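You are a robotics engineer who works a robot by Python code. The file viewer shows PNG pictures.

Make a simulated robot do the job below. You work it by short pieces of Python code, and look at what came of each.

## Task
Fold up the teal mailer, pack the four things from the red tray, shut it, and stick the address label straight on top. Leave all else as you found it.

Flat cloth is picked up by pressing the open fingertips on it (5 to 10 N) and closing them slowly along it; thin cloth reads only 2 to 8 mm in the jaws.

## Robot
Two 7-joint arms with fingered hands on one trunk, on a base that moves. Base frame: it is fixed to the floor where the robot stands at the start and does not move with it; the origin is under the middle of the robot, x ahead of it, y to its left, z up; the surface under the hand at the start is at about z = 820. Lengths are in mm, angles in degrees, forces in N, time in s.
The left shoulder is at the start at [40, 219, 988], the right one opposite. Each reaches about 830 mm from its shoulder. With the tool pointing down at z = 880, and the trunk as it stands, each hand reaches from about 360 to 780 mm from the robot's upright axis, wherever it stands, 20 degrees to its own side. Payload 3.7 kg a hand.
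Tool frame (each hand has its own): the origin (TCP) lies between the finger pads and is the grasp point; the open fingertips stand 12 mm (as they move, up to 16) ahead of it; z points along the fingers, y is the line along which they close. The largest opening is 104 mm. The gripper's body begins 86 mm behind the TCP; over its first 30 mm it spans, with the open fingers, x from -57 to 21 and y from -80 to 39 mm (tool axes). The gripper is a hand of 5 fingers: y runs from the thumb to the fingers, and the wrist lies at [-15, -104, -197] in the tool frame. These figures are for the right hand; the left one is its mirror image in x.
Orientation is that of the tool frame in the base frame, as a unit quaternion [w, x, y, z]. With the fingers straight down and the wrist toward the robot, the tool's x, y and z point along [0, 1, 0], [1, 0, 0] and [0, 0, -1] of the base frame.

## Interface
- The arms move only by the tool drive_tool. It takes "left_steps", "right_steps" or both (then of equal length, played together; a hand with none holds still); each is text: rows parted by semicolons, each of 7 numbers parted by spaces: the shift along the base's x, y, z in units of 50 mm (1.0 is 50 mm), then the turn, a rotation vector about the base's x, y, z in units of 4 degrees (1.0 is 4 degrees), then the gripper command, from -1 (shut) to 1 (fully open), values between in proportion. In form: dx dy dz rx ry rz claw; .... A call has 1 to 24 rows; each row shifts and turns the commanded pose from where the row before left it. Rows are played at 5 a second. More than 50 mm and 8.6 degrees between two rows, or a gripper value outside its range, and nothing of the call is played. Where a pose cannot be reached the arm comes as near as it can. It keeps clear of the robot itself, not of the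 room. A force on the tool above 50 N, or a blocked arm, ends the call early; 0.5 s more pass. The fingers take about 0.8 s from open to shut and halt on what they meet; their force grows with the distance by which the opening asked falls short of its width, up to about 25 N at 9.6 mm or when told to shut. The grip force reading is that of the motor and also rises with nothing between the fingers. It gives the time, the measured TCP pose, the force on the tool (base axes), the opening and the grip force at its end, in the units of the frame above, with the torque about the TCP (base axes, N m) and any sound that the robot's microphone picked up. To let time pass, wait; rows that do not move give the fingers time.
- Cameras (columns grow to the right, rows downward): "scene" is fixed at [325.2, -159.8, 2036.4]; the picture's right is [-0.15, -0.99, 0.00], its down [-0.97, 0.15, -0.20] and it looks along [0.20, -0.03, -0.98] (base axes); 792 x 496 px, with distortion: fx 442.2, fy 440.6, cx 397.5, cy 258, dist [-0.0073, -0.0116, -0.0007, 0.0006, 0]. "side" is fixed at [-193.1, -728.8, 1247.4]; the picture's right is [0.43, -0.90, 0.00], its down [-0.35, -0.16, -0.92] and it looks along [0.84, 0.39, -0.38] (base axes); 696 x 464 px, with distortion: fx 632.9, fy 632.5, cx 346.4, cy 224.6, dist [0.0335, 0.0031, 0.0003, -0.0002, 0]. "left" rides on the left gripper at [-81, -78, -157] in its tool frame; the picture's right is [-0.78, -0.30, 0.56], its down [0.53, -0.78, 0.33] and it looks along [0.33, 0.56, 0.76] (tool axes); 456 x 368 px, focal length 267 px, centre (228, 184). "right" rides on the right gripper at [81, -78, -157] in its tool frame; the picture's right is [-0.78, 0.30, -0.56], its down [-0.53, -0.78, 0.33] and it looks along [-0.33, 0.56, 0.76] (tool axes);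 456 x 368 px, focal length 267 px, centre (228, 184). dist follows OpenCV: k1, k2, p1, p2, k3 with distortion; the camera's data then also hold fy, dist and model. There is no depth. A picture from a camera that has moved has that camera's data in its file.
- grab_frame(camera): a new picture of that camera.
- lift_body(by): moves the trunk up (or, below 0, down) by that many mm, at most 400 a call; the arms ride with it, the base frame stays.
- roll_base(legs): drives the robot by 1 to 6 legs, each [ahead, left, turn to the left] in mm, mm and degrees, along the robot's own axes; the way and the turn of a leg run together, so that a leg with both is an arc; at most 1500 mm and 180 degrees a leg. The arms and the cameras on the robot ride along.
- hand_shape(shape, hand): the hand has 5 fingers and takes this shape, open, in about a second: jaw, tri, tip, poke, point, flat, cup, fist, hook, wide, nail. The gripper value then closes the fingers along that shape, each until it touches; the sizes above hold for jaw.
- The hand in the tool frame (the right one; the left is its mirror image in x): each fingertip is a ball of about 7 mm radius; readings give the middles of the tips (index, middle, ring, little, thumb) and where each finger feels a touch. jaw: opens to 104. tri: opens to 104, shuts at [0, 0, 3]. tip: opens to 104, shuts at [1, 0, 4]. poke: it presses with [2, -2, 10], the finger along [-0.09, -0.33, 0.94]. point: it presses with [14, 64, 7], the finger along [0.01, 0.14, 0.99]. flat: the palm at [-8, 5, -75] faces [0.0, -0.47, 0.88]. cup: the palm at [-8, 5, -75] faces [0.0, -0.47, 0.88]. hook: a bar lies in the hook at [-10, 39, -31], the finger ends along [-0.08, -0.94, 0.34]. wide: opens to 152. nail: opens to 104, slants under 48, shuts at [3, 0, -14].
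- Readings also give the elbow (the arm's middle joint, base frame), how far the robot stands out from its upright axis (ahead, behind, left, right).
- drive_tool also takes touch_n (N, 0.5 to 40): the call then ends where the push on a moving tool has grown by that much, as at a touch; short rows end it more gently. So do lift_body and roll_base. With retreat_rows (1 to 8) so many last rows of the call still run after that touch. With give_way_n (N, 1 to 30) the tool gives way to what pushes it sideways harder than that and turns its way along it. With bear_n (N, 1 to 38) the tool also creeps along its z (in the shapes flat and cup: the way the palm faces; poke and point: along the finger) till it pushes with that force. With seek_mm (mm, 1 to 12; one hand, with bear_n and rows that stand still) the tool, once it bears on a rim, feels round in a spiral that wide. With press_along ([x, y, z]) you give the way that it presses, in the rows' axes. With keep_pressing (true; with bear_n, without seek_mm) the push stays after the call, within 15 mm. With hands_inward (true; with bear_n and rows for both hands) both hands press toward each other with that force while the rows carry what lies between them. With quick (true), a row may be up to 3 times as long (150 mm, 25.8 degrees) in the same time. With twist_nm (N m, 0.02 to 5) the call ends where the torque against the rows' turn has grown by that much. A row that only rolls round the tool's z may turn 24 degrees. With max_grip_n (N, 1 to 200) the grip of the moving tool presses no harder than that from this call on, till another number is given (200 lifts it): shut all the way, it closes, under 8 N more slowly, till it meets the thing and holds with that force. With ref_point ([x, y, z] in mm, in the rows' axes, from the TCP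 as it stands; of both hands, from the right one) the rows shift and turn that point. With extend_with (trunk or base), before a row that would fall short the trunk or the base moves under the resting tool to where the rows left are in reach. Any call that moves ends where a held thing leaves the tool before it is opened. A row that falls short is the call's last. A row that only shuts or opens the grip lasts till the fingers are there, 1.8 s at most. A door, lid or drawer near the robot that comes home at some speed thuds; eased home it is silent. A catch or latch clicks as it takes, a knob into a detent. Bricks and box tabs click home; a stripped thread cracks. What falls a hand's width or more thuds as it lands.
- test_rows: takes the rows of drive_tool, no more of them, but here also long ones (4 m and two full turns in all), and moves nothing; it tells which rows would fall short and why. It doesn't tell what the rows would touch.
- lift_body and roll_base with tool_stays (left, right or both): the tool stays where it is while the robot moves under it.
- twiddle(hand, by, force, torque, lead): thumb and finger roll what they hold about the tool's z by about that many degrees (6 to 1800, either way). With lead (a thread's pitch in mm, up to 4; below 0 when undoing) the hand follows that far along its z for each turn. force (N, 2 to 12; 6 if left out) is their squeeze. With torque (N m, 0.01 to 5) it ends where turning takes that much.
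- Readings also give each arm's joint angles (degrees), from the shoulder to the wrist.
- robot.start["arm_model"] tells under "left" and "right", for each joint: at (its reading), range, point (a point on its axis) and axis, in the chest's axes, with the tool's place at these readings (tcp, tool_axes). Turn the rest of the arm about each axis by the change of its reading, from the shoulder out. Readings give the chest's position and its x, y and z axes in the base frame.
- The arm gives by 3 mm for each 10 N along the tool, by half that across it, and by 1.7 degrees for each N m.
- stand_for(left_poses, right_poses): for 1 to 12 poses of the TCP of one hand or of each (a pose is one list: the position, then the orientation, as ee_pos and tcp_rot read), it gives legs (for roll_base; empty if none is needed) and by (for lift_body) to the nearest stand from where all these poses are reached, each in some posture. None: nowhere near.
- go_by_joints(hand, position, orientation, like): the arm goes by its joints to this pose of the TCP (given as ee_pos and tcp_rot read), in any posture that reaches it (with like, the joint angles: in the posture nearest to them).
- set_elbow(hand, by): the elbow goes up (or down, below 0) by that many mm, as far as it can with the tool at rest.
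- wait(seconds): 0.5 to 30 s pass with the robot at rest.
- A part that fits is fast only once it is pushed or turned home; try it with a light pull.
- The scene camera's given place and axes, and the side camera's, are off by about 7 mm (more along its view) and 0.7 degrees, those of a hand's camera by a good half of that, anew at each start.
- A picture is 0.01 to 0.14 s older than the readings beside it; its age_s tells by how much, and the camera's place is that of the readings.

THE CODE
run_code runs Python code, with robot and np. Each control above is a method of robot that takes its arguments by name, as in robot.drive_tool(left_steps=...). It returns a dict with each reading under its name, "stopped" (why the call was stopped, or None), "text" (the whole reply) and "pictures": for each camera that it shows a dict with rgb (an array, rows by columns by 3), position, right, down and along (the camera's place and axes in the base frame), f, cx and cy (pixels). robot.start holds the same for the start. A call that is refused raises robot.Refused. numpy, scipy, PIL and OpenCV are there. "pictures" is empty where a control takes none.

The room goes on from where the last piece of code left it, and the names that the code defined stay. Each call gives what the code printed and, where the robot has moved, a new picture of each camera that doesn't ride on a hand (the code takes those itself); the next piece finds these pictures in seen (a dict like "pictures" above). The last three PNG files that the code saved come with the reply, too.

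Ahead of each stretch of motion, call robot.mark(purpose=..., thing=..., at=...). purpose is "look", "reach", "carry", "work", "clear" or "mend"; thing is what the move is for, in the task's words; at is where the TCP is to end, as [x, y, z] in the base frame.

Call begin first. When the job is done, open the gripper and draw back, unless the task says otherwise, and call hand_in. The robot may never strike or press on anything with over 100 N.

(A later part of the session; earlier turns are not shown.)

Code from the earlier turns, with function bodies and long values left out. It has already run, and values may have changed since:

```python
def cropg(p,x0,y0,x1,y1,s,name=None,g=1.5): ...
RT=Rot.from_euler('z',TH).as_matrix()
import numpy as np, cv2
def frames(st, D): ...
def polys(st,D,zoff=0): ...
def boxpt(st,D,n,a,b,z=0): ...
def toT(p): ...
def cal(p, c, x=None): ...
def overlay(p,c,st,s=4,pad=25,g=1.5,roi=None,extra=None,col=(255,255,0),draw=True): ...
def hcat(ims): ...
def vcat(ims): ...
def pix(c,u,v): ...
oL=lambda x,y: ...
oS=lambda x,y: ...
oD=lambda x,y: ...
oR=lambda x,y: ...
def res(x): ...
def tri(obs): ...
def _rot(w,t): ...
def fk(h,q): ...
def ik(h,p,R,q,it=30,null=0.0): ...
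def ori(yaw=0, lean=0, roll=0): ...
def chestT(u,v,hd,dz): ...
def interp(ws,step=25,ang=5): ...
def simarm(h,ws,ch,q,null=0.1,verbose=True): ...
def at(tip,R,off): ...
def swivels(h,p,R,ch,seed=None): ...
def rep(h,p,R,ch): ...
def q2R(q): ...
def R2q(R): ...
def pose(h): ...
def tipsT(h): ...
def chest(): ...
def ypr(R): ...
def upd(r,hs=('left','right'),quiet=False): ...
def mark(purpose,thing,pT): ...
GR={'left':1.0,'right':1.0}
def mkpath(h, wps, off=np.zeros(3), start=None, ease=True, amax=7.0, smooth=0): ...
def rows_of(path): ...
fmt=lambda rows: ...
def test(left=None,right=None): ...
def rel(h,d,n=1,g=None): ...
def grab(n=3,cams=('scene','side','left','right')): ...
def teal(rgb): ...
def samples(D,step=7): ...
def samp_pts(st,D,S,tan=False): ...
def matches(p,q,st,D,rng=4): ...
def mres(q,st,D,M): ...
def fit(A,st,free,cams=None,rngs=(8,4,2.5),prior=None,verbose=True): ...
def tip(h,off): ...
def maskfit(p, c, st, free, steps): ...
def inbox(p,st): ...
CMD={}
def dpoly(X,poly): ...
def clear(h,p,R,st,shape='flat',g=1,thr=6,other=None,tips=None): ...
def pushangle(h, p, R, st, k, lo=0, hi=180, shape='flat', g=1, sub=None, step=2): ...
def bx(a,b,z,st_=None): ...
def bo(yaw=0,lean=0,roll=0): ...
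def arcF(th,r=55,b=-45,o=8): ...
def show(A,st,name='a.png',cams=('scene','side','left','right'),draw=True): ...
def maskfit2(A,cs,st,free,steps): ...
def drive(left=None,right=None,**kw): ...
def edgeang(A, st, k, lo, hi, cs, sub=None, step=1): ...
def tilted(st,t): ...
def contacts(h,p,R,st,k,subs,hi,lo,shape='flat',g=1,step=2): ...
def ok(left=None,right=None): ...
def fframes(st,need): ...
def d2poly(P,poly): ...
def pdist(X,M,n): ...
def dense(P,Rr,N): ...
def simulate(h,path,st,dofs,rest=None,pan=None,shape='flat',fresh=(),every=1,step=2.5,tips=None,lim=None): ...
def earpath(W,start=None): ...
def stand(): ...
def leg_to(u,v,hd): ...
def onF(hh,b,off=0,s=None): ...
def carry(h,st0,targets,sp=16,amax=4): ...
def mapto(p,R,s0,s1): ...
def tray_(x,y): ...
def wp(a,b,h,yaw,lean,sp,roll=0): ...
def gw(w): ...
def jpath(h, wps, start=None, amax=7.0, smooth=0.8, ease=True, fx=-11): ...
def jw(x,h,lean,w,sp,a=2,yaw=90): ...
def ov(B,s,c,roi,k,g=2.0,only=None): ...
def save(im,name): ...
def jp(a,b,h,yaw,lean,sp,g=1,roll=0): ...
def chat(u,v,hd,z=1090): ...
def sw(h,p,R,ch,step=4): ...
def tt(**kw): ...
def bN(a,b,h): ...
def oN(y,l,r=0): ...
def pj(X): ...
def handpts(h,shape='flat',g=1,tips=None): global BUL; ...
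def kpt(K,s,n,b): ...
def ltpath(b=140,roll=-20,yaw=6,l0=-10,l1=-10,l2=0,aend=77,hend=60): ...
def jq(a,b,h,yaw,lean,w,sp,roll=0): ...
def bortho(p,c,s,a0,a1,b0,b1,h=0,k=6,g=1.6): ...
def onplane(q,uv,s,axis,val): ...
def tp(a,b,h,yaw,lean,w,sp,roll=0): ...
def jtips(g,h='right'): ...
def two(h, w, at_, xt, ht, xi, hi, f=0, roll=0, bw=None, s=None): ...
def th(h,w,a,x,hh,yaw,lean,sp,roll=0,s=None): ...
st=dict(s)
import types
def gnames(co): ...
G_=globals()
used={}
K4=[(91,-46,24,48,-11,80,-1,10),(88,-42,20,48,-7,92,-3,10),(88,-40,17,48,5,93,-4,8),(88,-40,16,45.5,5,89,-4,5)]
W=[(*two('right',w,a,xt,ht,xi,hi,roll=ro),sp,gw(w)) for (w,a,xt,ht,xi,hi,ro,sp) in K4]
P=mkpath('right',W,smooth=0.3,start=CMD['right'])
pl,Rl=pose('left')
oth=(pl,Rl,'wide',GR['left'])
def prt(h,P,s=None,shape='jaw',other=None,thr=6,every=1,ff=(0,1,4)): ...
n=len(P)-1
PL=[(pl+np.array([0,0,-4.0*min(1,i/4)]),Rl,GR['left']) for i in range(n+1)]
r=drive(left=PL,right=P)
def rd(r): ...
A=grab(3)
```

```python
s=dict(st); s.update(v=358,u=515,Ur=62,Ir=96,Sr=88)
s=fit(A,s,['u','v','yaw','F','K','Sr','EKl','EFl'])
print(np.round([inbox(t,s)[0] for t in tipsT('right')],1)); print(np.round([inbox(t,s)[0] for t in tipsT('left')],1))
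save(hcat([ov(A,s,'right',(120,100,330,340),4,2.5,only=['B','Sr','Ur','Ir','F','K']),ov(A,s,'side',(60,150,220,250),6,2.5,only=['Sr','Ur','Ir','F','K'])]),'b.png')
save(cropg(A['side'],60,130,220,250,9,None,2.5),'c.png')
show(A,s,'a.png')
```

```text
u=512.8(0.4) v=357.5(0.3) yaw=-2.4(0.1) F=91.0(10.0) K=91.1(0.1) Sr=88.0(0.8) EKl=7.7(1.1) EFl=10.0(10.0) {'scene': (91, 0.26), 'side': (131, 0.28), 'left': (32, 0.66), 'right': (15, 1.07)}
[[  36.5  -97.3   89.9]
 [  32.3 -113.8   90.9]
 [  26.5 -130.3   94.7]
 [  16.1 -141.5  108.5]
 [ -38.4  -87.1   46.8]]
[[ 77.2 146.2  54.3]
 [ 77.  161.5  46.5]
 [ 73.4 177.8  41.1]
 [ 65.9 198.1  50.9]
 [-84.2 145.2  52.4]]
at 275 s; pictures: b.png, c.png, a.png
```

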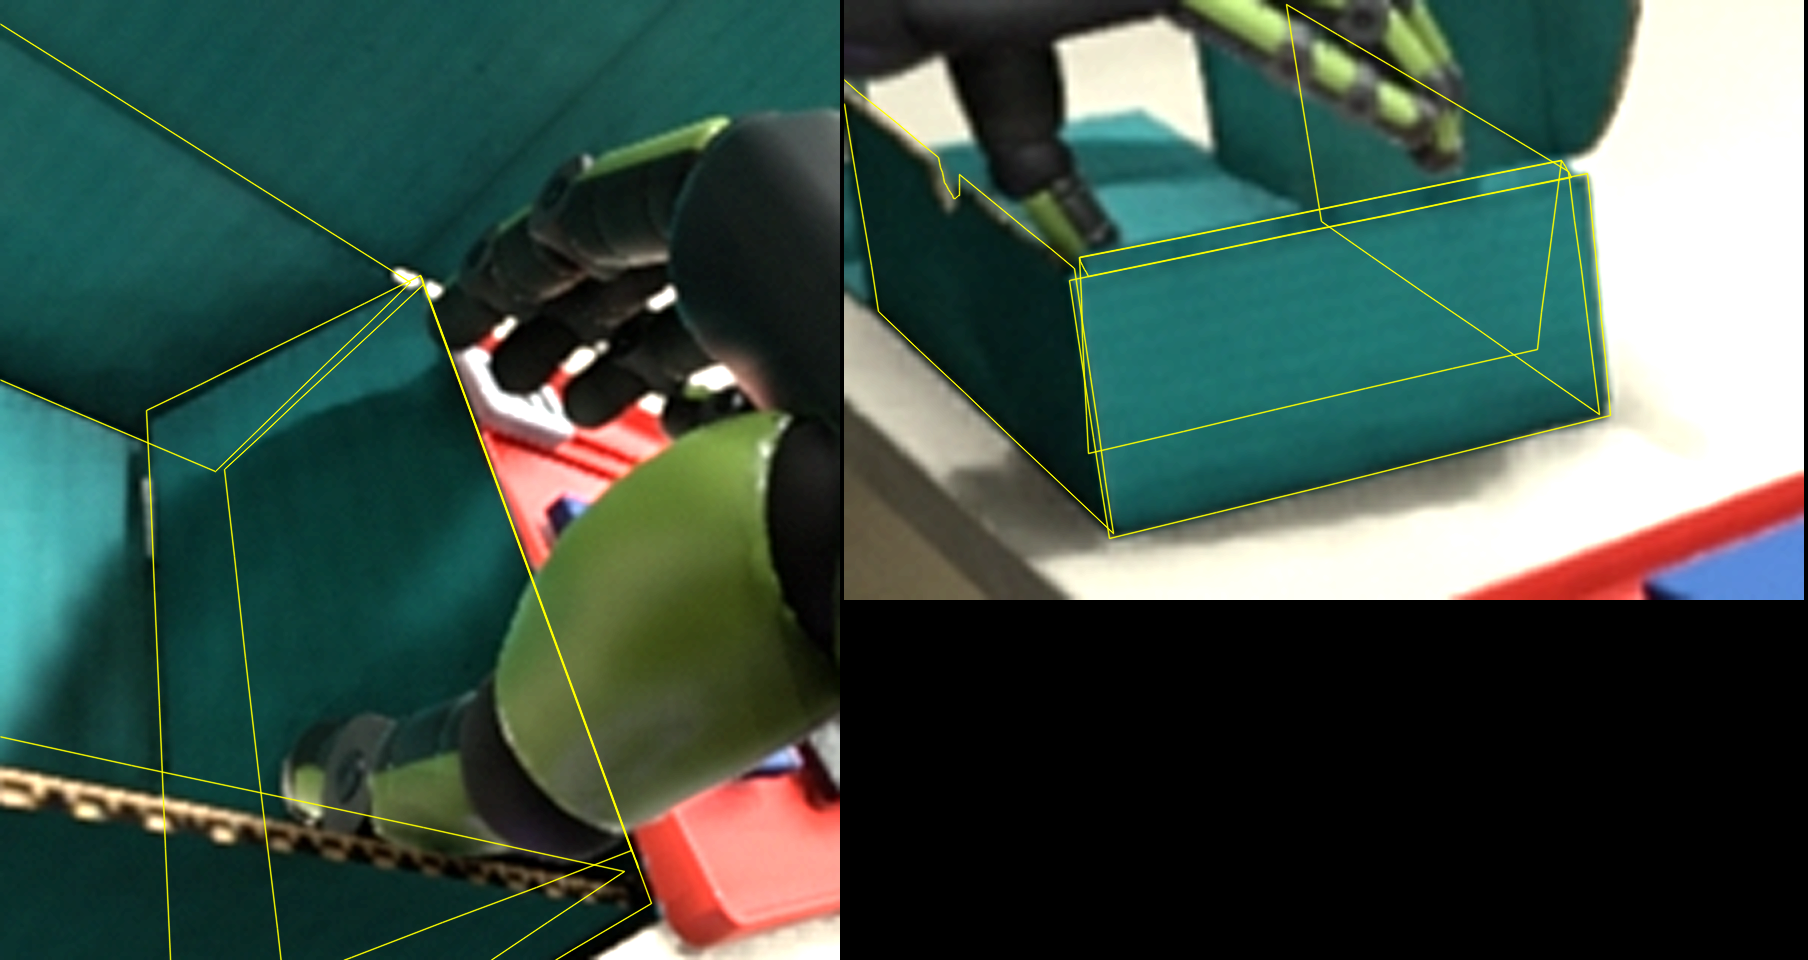

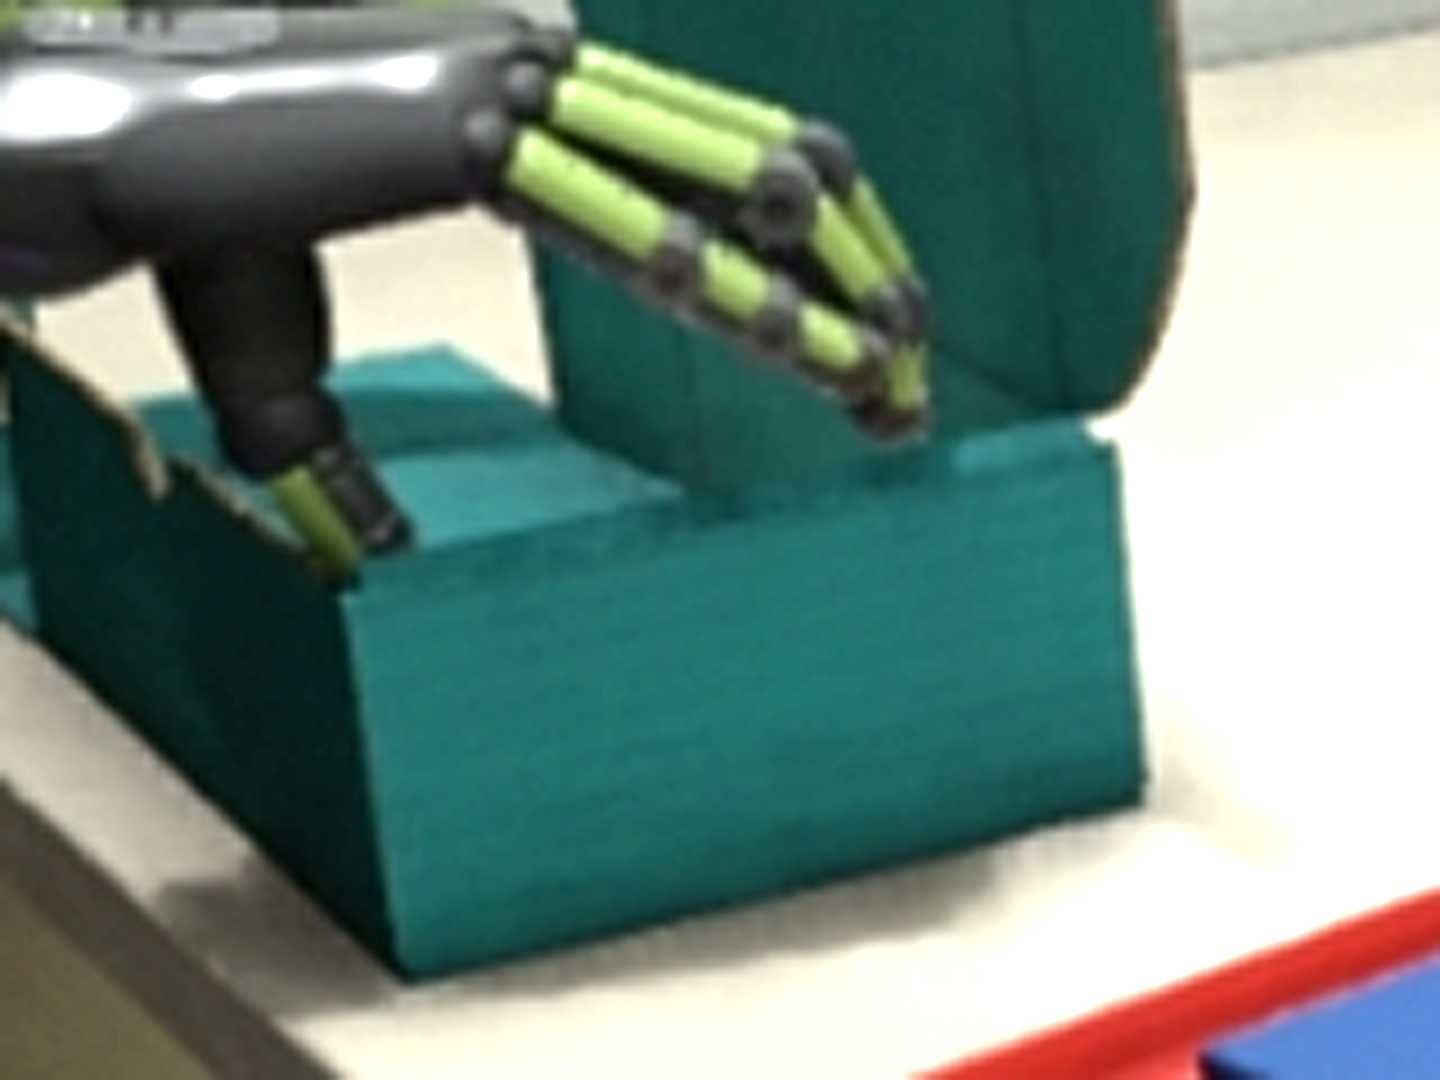

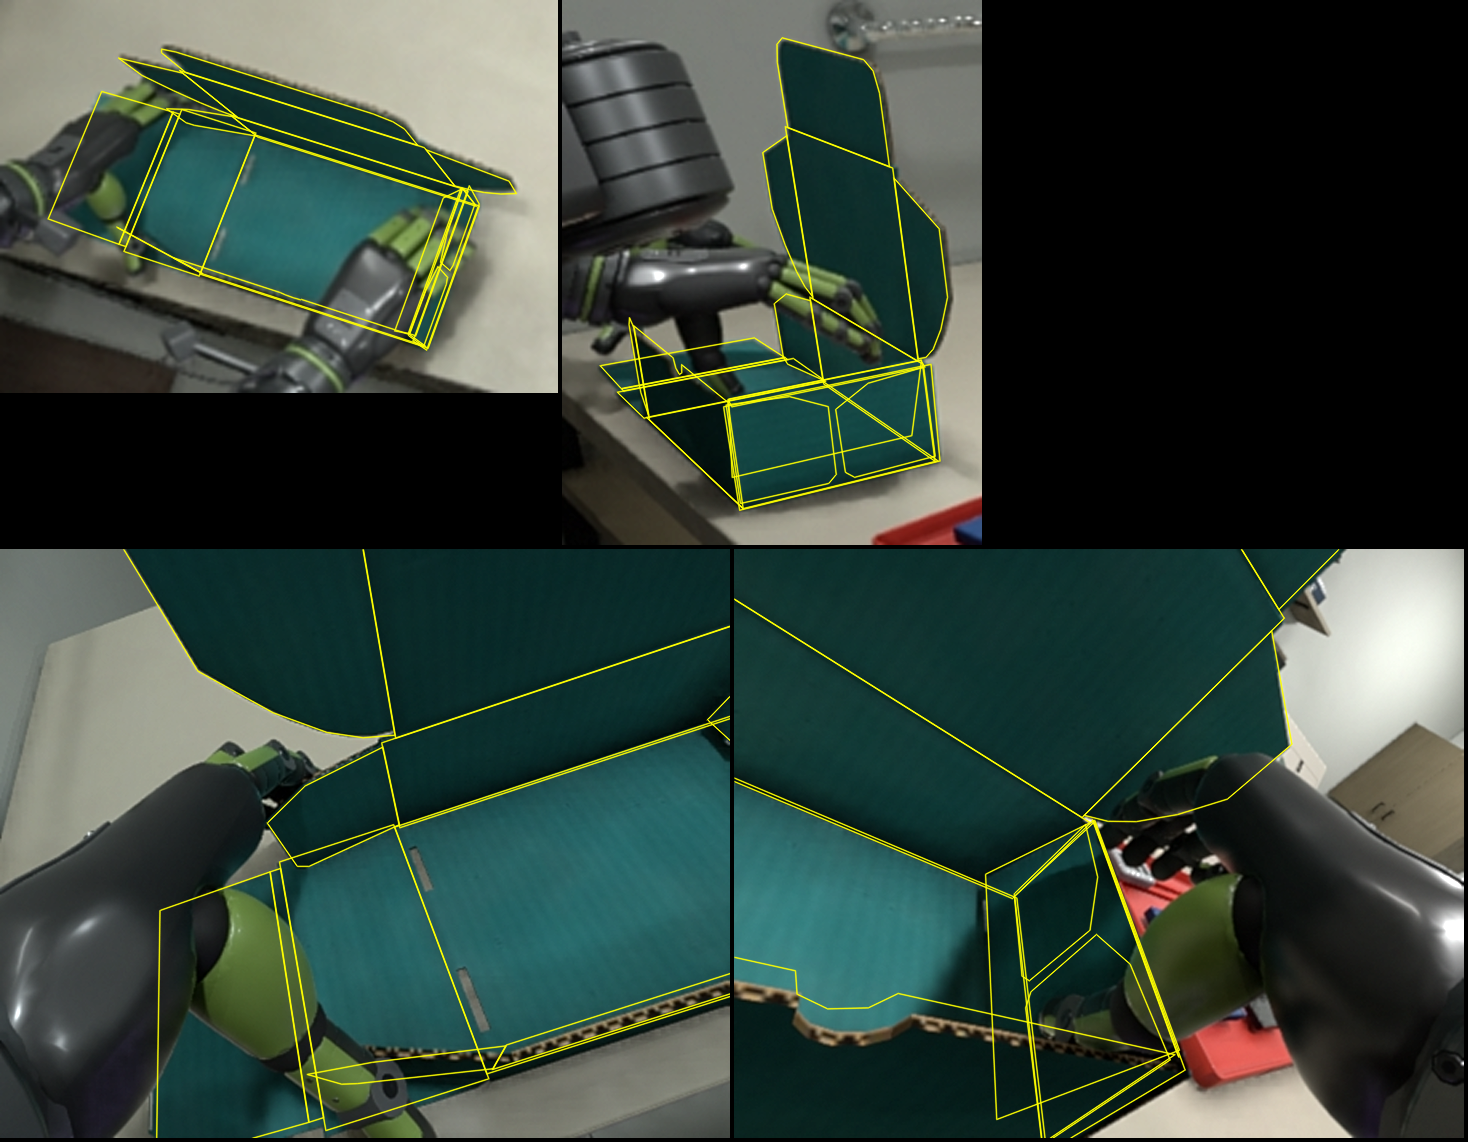

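```python
s2=fit(A,dict(s,F=85),['u','v','yaw','F','K','Sr','EKl','EFl'])
st=dict(s2); st.update(Ur=62,Ir=118)
def twob(h,w,a,bt,ht,bi,hi,f=0,roll=0,s=None):
    sg=1 if h=='right' else -1
    return two(h,w,a,sg*bt,ht,sg*bi,hi,f=f,roll=roll,bw=0.0,s=s)
p1,R1=pose('right'); print(CMD['right'][0]-p1)
K5=[(88,-39,-88,45,-110,88,-4,4),(88,-39,-89,42,-110,83.5,-4,3),(88,-40,-104.5,42,-110,83.5,-5,4)]
W=[(*twob('right',w,a,bt,ht,bi,hi,f=1,roll=ro),sp,gw(w)) for (w,a,bt,ht,bi,hi,ro,sp) in K5]
P=mkpath('right',W,start=CMD['right'],amax=3)
pl,Rl=pose('left'); oth=(pl,Rl,'wide',GR['left'])
prt('right',P,other=oth,ff=(0,1,2,4))
print(ok(right=P))
```

```text
u=512.4(0.4) v=357.4(0.3) yaw=-2.4(0.1) F=84.7(1.1) K=91.0(0.1) Sr=87.6(1.4) EKl=7.3(1.1) EFl=3.7(3.5) {'scene': (105, 0.28), 'side': (132, 0.28), 'left': (35, 0.76), 'right': (13, 1.36)}
[-1.3 -1.3 -1.4]
[-16.  31.  -4.] i[ 35 -99  89] m[  31 -115   89] r[  26 -131   94] t[-40 -87  46] {'Ur': 'mid0:4', 'Ir': 'mid0:4'}
[-14.  30.  -4.] i[ 36 -97  89] m[  32 -114   89] r[  27 -130   94] t[-40 -87  45] {'Ur': 'mid0:4', 'Ir': 'mid0:4'}
[-12.  30.  -4.] i[ 38 -94  88] m[  35 -111   88] r[  30 -127   93] t[-39 -88  45] {'Ur': 'mid0:2', 'Ir': 'mid0:2'}
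[-10.  29.  -4.] i[ 39 -93  85] m[  36 -110   86] r[  32 -126   91] t[-39 -88  44] {'Sr': 'mid0:5', 'Ur': 'mid0:-0', 'Ir': 'mid0:-0'}
[-9. 29. -4.] i[ 39 -93  83] m[  37 -110   84] r[  33 -126   89] t[-39 -90  42] {'Sr': 'mid0:3', 'Ur': 'mid0:-2', 'Ir': 'mid0:-2'}
[-6. 29. -4.] i[ 39 -93  83] m[  37 -110   84] r[  35 -126   89] t[-40 -94  42] {'Sr': 'mid0:3', 'Ur': 'mid0:-2', 'Ir': 'mid0:-2'}
[-3. 29. -5.] i[ 38 -93  83] m[  38 -110   84] r[  36 -126   89] t[-40 -98  42] {'EFr': 'thumb0:5', 'Sr': 'mid0:3', 'Ur': 'mid0:-2', 'Ir': 'mid0:-2'}
[ 0. 29. -5.] i[ 38 -93  83] m[  38 -110   84] r[  37 -126   89] t[ -40 -102   42] {'EFr': 'thumb0:1', 'Sr': 'mid0:3', 'Ur': 'mid0:-2', 'Ir': 'mid0:-2'}
[ 2. 29. -5.] i[ 37 -93  83] m[  38 -110   84] r[  38 -126   89] t[ -40 -104   42] {'EFr': 'thumb0:-1', 'Sr': 'thumb0:3', 'Ur': 'mid0:-2', 'Ir': 'thumb0:-3'}
True
at 275 s; pictures: scene, side
```

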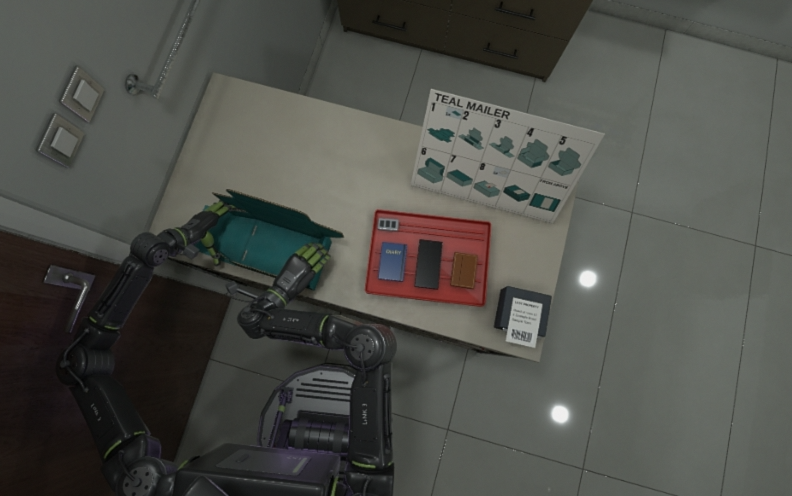

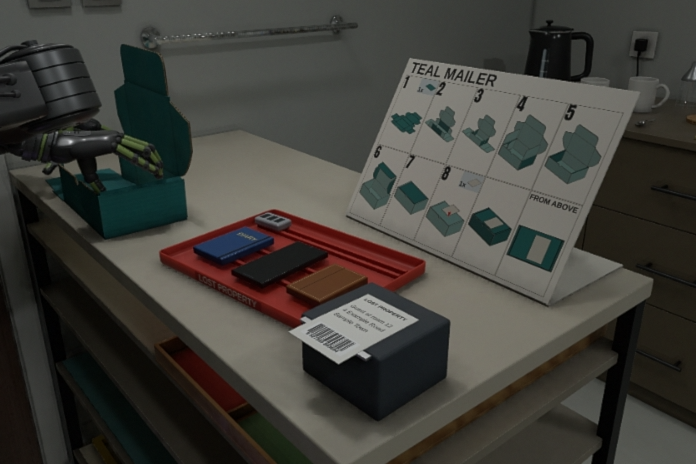

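```python
K5=[(88,-39,-88,45,-111,87,-4,4),(88,-39,-89,41,-111,81.5,-4,3),(88,-40,-105.5,41,-111,81.5,-5,4)]
W=[(*twob('right',w,a,bt,ht,bi,hi,f=1,roll=ro),sp,gw(w)) for (w,a,bt,ht,bi,hi,ro,sp) in K5]
P=mkpath('right',W,start=CMD['right'],amax=3)
n=len(P)-1
ea=bx(1,0,0)-bx(0,0,0)
PL=[(pl+ea*4.0*min(1,i/2),Rl,GR['left']-0.105*min(1,i/2)) for i in range(n+1)]
mark('work','right inner side wall of the mailer',P[-1][0])
r=drive(left=PL,right=P)
rd(r)
A=grab(3)
s=fit(A,st,['u','v','yaw','F','K','Sr','EKl','EFl'])
show(A,s,'a.png',draw=False)
print(np.round([inbox(t,s)[0] for t in tipsT('right')],1))
save(hcat([ov(A,s,'right',(120,100,330,340),4,2.5,only=['B','Sr','Ur','Ir','F','K']),cropg(A['side'],60,130,220,250,6,None,2.5)]),'b.png')
```

```text
t=277.4  {'left_touch': [None, None, None, None, [-0.8, -55.6, -17.1]], 'right_touch': [None, None, None, None, [-6.7, -49.0, 10.7]], "left joints allow a turn about the tool's z of": [60.0, -110.0], "right joints allow a turn about the tool's z of": [90.0, -80.0]}
  l p [520.4 500.8 862.7] ypr [  0.2  -0.3 -24.1] F [0.2 0.3 0.1] w 144.0 g 5.0 elb [ 125.  644. 1023.] q [70, 49, -67, 76, 88, -53, 19]
  r p [505.1 256.1 885.3] ypr [ 1.9 28.  -5.1] F [-0.2  0.8  1.2] w 75.2 g 0.2 elb [ 344.  -25. 1119.] q [96, 9, -112, 101, 30, -92, 110]
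left F(T) [0.2 0.3 0.1] tq [0.03, 0.03, 0.01] tips [[-5.5, 76.0, -10.1], [11.1, 77.4, -10.0], [28.6, 76.0, -10.3], [42.7, 69.4, -28.7], [0.4, -74.9, -8.0]] touch [None, None, None, None, [-0.8, -55.6, -17.1]]
right F(T) [-0.2  0.8  1.2] tq [-0.03, 0.04, -0.06] tips [[6.5, 43.5, 3.9], [-10.6, 43.8, 4.1], [-28.2, 44.2, 1.2], [-42.1, 44.6, -13.5], [-1.4, -44.4, 2.6]] touch [None, None, None, None, [-6.7, -49.0, 10.7]]
[] None
u=513.6(0.3) v=330.5(0.2) yaw=-2.9(0.1) F=87.1(0.3) K=91.0(0.1) Sr=91.0(1.3) EKl=4.5(0.9) EFl=3.6(5.9) {'scene': (213, 0.41), 'side': (150, 0.24), 'left': (62, 0.62), 'right': (11, 1.79)}
[[  35.1  -65.3   79.8]
 [  36.2  -82.3   81.1]
 [  35.9  -99.6   85.2]
 [  29.9 -112.7   99.4]
 [ -42.5  -79.5   40.3]]
at 278 s; pictures: scene, side, a.png, b.png
```

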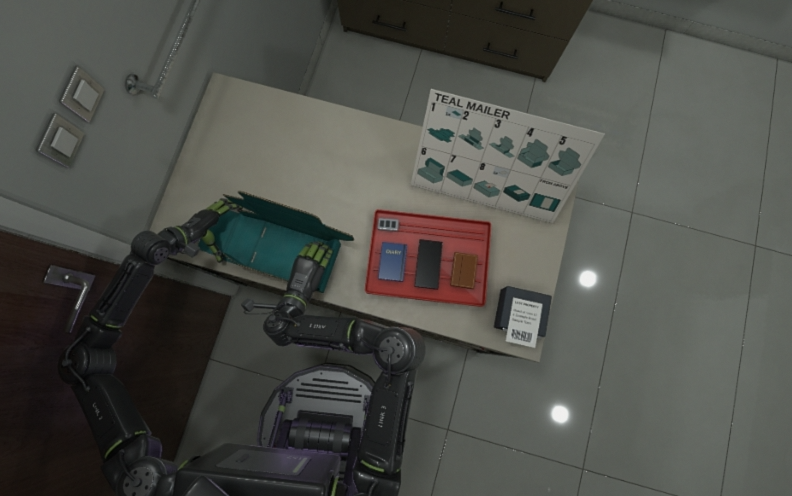

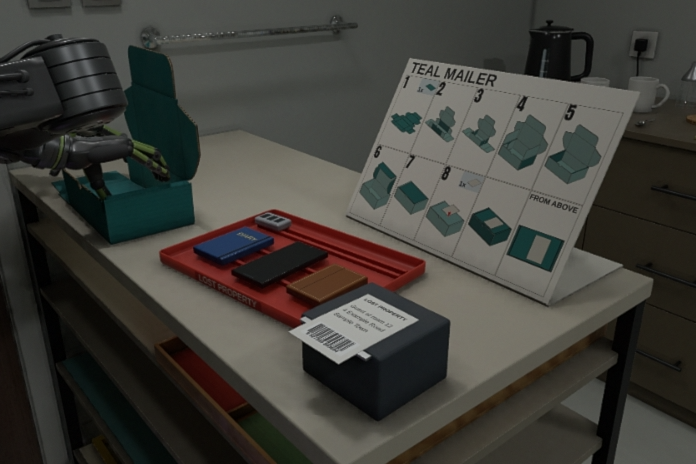

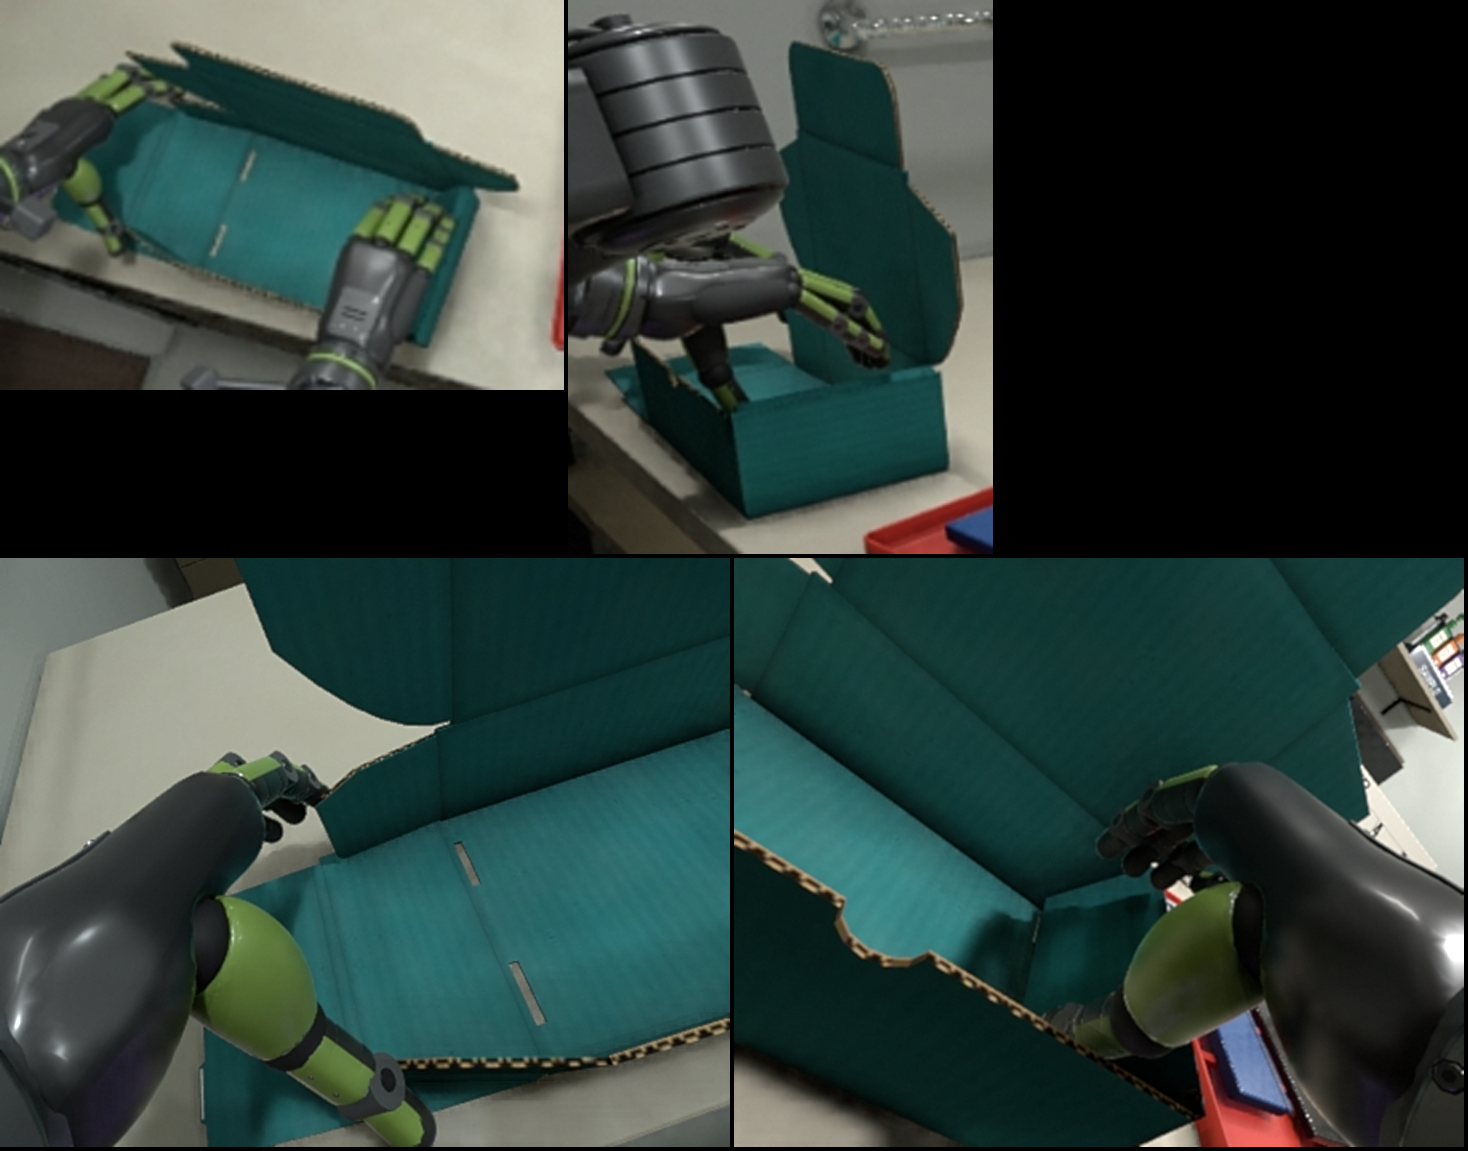

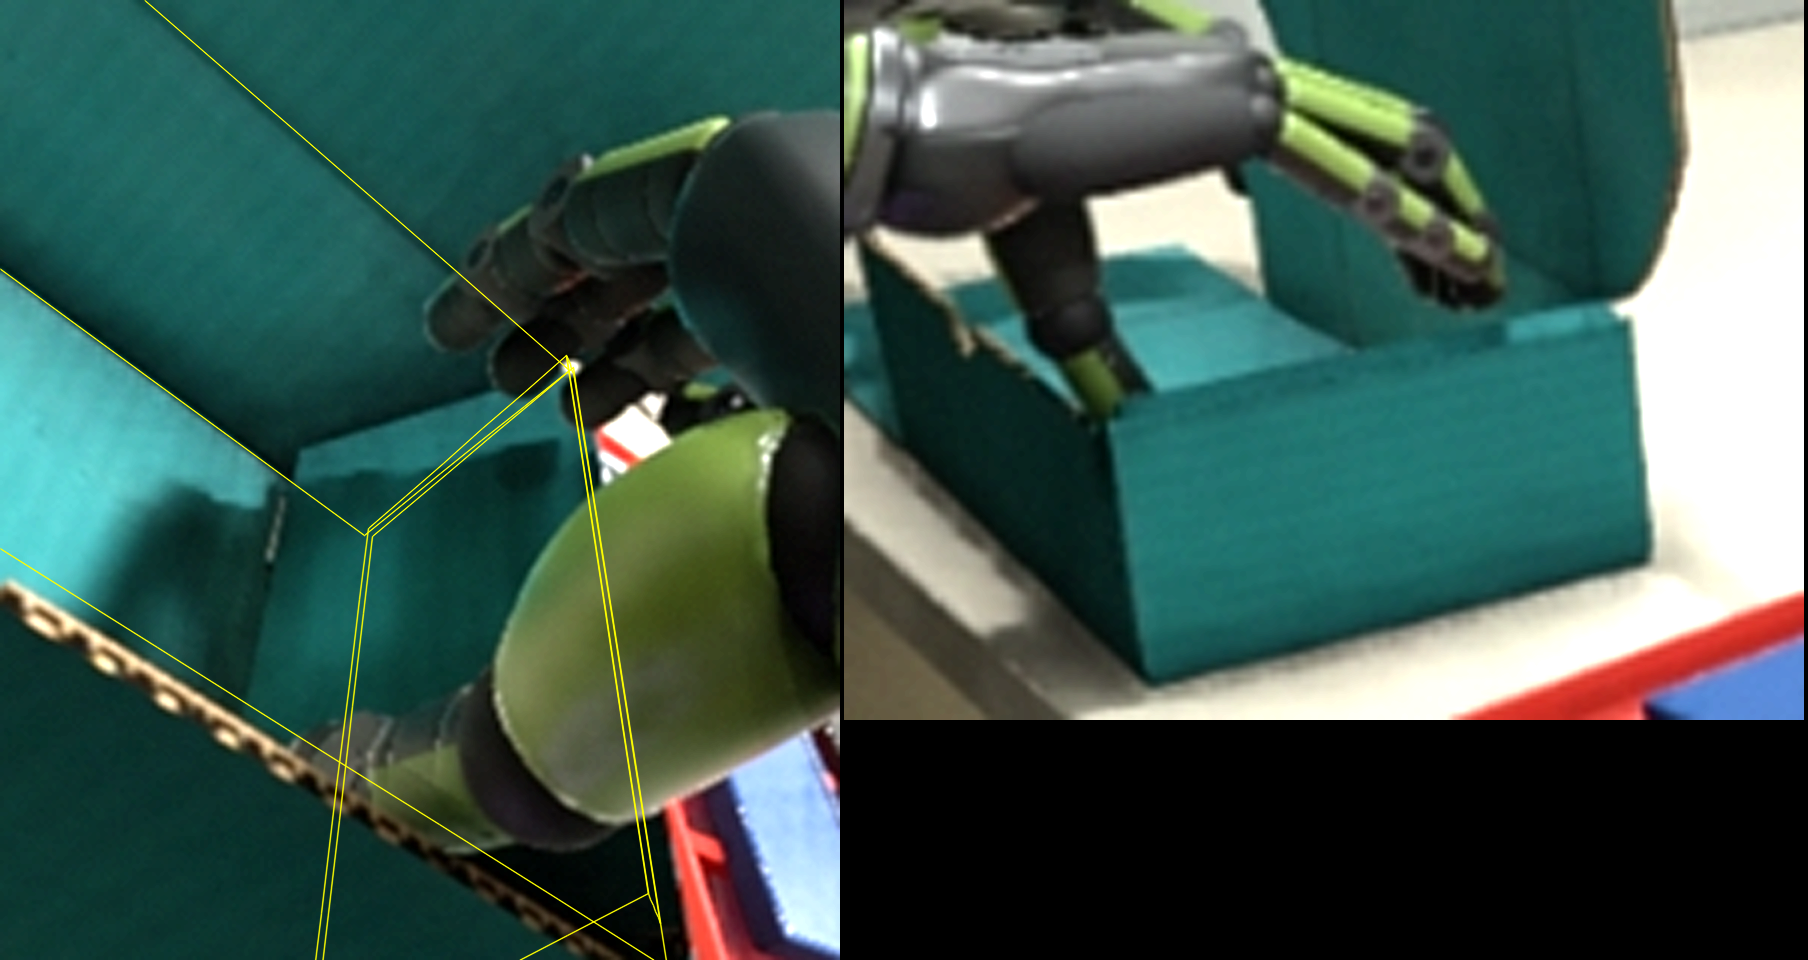

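```python
st=dict(s); st.update(Ur=58,Ir=93)
print(np.round([inbox(t,st)[0] for t in tipsT('left')],1), GR)
pl,Rl=pose('left'); print(np.round(inbox(pl,st)),ypr(Rl))
pr,Rr=pose('right'); othR=(pr,Rr,'jaw',GR['right'])
def wtips(h,shape,g):
    P_,R_,N_=handpts(h,shape,g); N_=list(N_)
    return np.array([P_[N_.index(k)] for k in ('idx0','mid0','ring0','lit0','thumb0') if k in N_])
print(sorted(set(handpts('left','wide',0.3)[2]))[:60])
for g in (0.825,0.5,0.3): print(g,np.round(wtips('left','wide',g)).tolist())
WL=[(bx(2,196,52),bo(2,0,-20),14,0.825),(bx(0,214,36),bo(1,0,-10),16,0.45),(bx(0,214,14),bo(0,0,-3),12,0.3)]
PL=mkpath('left',WL,smooth=0.3)
for p,R,g in PL:
    print(np.round(inbox(p,st)[0]),np.round(ypr(R)),round(g,2),np.round([inbox(t,st)[0] for t in p+wtips('left','wide',g)@R.T]).astype(int).tolist(),clear('left',p,R,st,'wide',g,6,othR))
print(ok(left=PL))
```

```text
[[ 74.2 173.5  51.8]
 [ 74.7 188.7  44.9]
 [ 72.4 204.7  38. ]
 [ 64.8 224.7  49.1]
 [-76.8 170.   48.2]] {'left': 0.8250000000000001, 'right': 0.40384615384615374}
[[ -2. 170.  41.]] [  0.2  -0.3 -24.1]
['boom', 'cam', 'idx0', 'idx1', 'idx2', 'idx3', 'idx4', 'idx5', 'idx6', 'idx7', 'idx8', 'lit0', 'lit1', 'lit2', 'lit3', 'lit4', 'lit5', 'lit6', 'lit7', 'lit8', 'mid0', 'mid1', 'mid2', 'mid3', 'mid4', 'mid5', 'mid6', 'mid7', 'mid8', 'palm', 'ring0', 'ring1', 'ring2', 'ring3', 'ring4', 'ring5', 'ring6', 'ring7', 'ring8', 'thumb0', 'thumb1', 'thumb2', 'thumb3', 'thumb4', 'thumb5', 'thumb6', 'thumb7', 'thumb8', 'wrist']
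0.825 [[-5.0, 75.0, -13.0], [12.0, 76.0, -12.0], [28.0, 75.0, -15.0], [45.0, 70.0, -35.0], [-0.0, -77.0, -13.0]]
0.5 [[-5.0, 63.0, -10.0], [12.0, 63.0, -9.0], [28.0, 63.0, -12.0], [44.0, 60.0, -31.0], [-0.0, -65.0, -10.0]]
0.3 [[-6.0, 56.0, -8.0], [11.0, 56.0, -7.0], [28.0, 56.0, -11.0], [44.0, 53.0, -28.0], [-0.0, -57.0, -8.0]]
[ -2. 170.  41.] [  0.  -0. -24.] 0.83 [[73, 175, 54], [73, 190, 46], [71, 206, 43], [66, 229, 54], [-79, 172, 53]] {'EFl': 'thumb1:-2', 'EKl': 'idx1:0'}
[ -1. 176.  43.] [ -0.  -0. -23.] 0.82 [[74, 180, 57], [74, 195, 49], [72, 211, 46], [67, 234, 57], [-78, 177, 55]] {'EFl': 'thumb0:1', 'EKl': 'idx0:2'}
[  1. 187.  48.] [ -1.  -0. -21.] 0.82 [[76, 190, 62], [76, 206, 55], [74, 222, 52], [69, 245, 64], [-77, 189, 60]] {'EFl': 'thumb0:6'}
[  2. 199.  49.] [ -1.   0. -19.] 0.77 [[75, 200, 63], [75, 216, 56], [74, 232, 54], [69, 254, 68], [-74, 200, 61]] {}
[  1. 209.  40.] [ -2.   0. -13.] 0.55 [[66, 208, 52], [66, 224, 47], [65, 241, 47], [61, 261, 61], [-66, 210, 51]] {}
[  0. 214.  30.] [-2.  0. -8.] 0.41 [[60, 211, 40], [60, 227, 37], [59, 244, 38], [56, 263, 53], [-61, 215, 39]] {}
[  0. 214.  19.] [-3.  0. -5.] 0.34 [[57, 209, 28], [57, 226, 26], [57, 243, 28], [54, 261, 44], [-59, 214, 28]] {}
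[  0. 214.  14.] [-3. -0. -3.] 0.3 [[56, 209, 22], [56, 226, 21], [56, 242, 23], [53, 259, 40], [-57, 214, 22]] {}
True
at 278 s; pictures: scene, side
```

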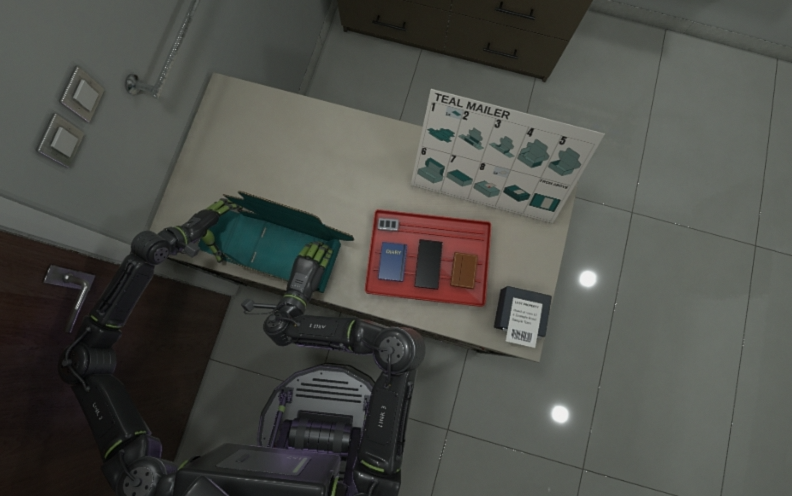

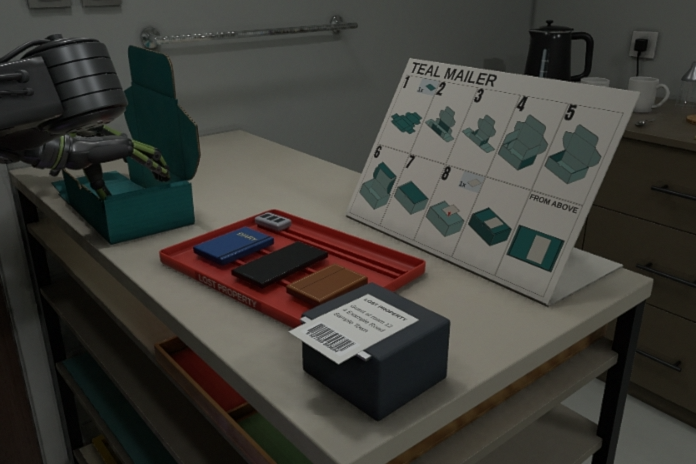

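```python
WL=[(bx(-2,195,45),bo(2,0,-20),12,0.825),(bx(0,212,32),bo(1,0,-10),16,0.4),(bx(0,212,13),bo(0,0,-3),12,0.1)]
PL=mkpath('left',WL,smooth=0.3)
mark('mend','mailer: pin its flat left panel so that it stops sliding',bx(0,212,8))
r=drive(left=PL)
rd(r)
print(np.round([inbox(t,st)[0] for t in tipsT('left')],1))
pl,Rl=pose('left')
r=drive(left=[(pl,Rl,GR['left'])]*6,bear_n=14,keep_pressing=True)
rd(r)
A=grab(3)
s=fit(A,st,['u','v','yaw','F','K','Sr','EKl','EFl'])
show(A,s,'a.png')
print(np.round([inbox(t,s)[0] for t in tipsT('right')],1)); print(np.round([inbox(t,s)[0] for t in tipsT('left')],1))
save(hcat([ov(A,s,'right',(120,100,330,340),4,2.5,only=['B','Sr','Ur','Ir','F','K']),ov(A,s,'side',(70,150,230,260),6,2.5,only=['Sr','Ur','F','K'])]),'b.png')
```

```text
t=279.6  {'right_touch': [None, None, None, None, [-5.5, -48.9, 11.1]], "left joints allow a turn about the tool's z of": [60.0, -120.0]}
  l p [523.8 541.8 836.9] ypr [-2.8  0.  -3.1] F [ 0.2 -0.5  0.4] w 83.5 g 0.0 elb [ 136.  647. 1031.] q [73, 48, -73, 77, 70, -55, 19]
Traceback (most recent call last):
  File "code134", line 5, in <module>
    rd(r)
    ~~^^^
  File "code129", line 5, in rd
    print(k,'F(T)',np.round(RT.T@np.array(r[k+'_contact_force']),1),'tq',r[k+'_torque'],'tips',r[k+'_fingertips'],'touch',r[k+'_touch'])
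                                                                                                                          ~^^^^^^^^^^^^
KeyError: 'left_touch'
at 280 s; pictures: scene, side
```

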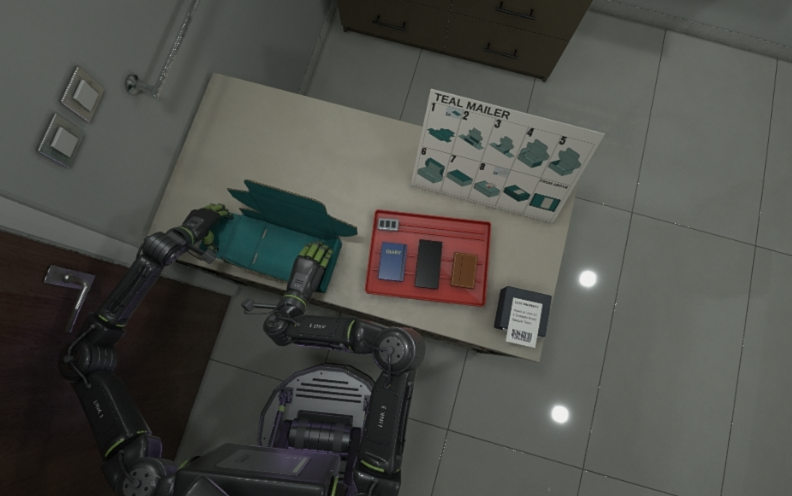

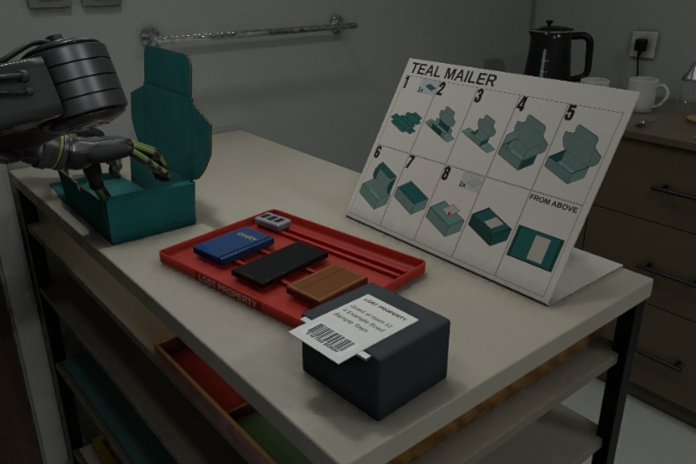

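```python
def rd(r):
    for k in ('left','right'):
        print(k,'F(T)',np.round(RT.T@np.array(r[k+'_contact_force']),1),'tq',r[k+'_torque'],'tips',r[k+'_fingertips'],'touch',r.get(k+'_touch'))
    print([l for l in r['text'].split('\n') if any(w in l.lower() for w in('sound','click','heard','microph'))], r.get('stopped'))
A=grab(3)
s=fit(A,dict(st,K=84,F=84),['u','v','yaw','F','K','Sr','EKl','EFl'])
show(A,s,'a.png')
print(np.round([inbox(t,s)[0] for t in tipsT('right')],1)); print(np.round([inbox(t,s)[0] for t in tipsT('left')],1))
save(hcat([ov(A,s,'right',(120,100,330,340),4,2.5,only=['B','Sr','Ur','Ir','F','K']),ov(A,s,'side',(70,150,230,260),6,2.5,only=['Sr','Ur','F','K'])]),'b.png')
```

```text
u=512.0(0.3) v=326.0(0.2) yaw=-1.9(0.1) F=86.2(0.4) K=84.1(0.1) Sr=87.0(0.8) EKl=-1.1(0.8) EFl=3.2(0.5) {'scene': (275, 0.28), 'side': (179, 0.34), 'left': (44, 1.21), 'right': (20, 0.86)}
[[  35.6  -61.4   79.8]
 [  36.3  -78.5   81. ]
 [  35.8  -95.8   85.1]
 [  29.6 -108.9   99.3]
 [ -42.7  -73.5   39.7]]
[[ 51.7 209.8  11.4]
 [ 53.4 226.4  10.8]
 [ 54.3 242.8  13.4]
 [ 55.1 259.1  27.1]
 [-45.8 216.2  12.8]]
at 280 s; pictures: a.png, b.png
```

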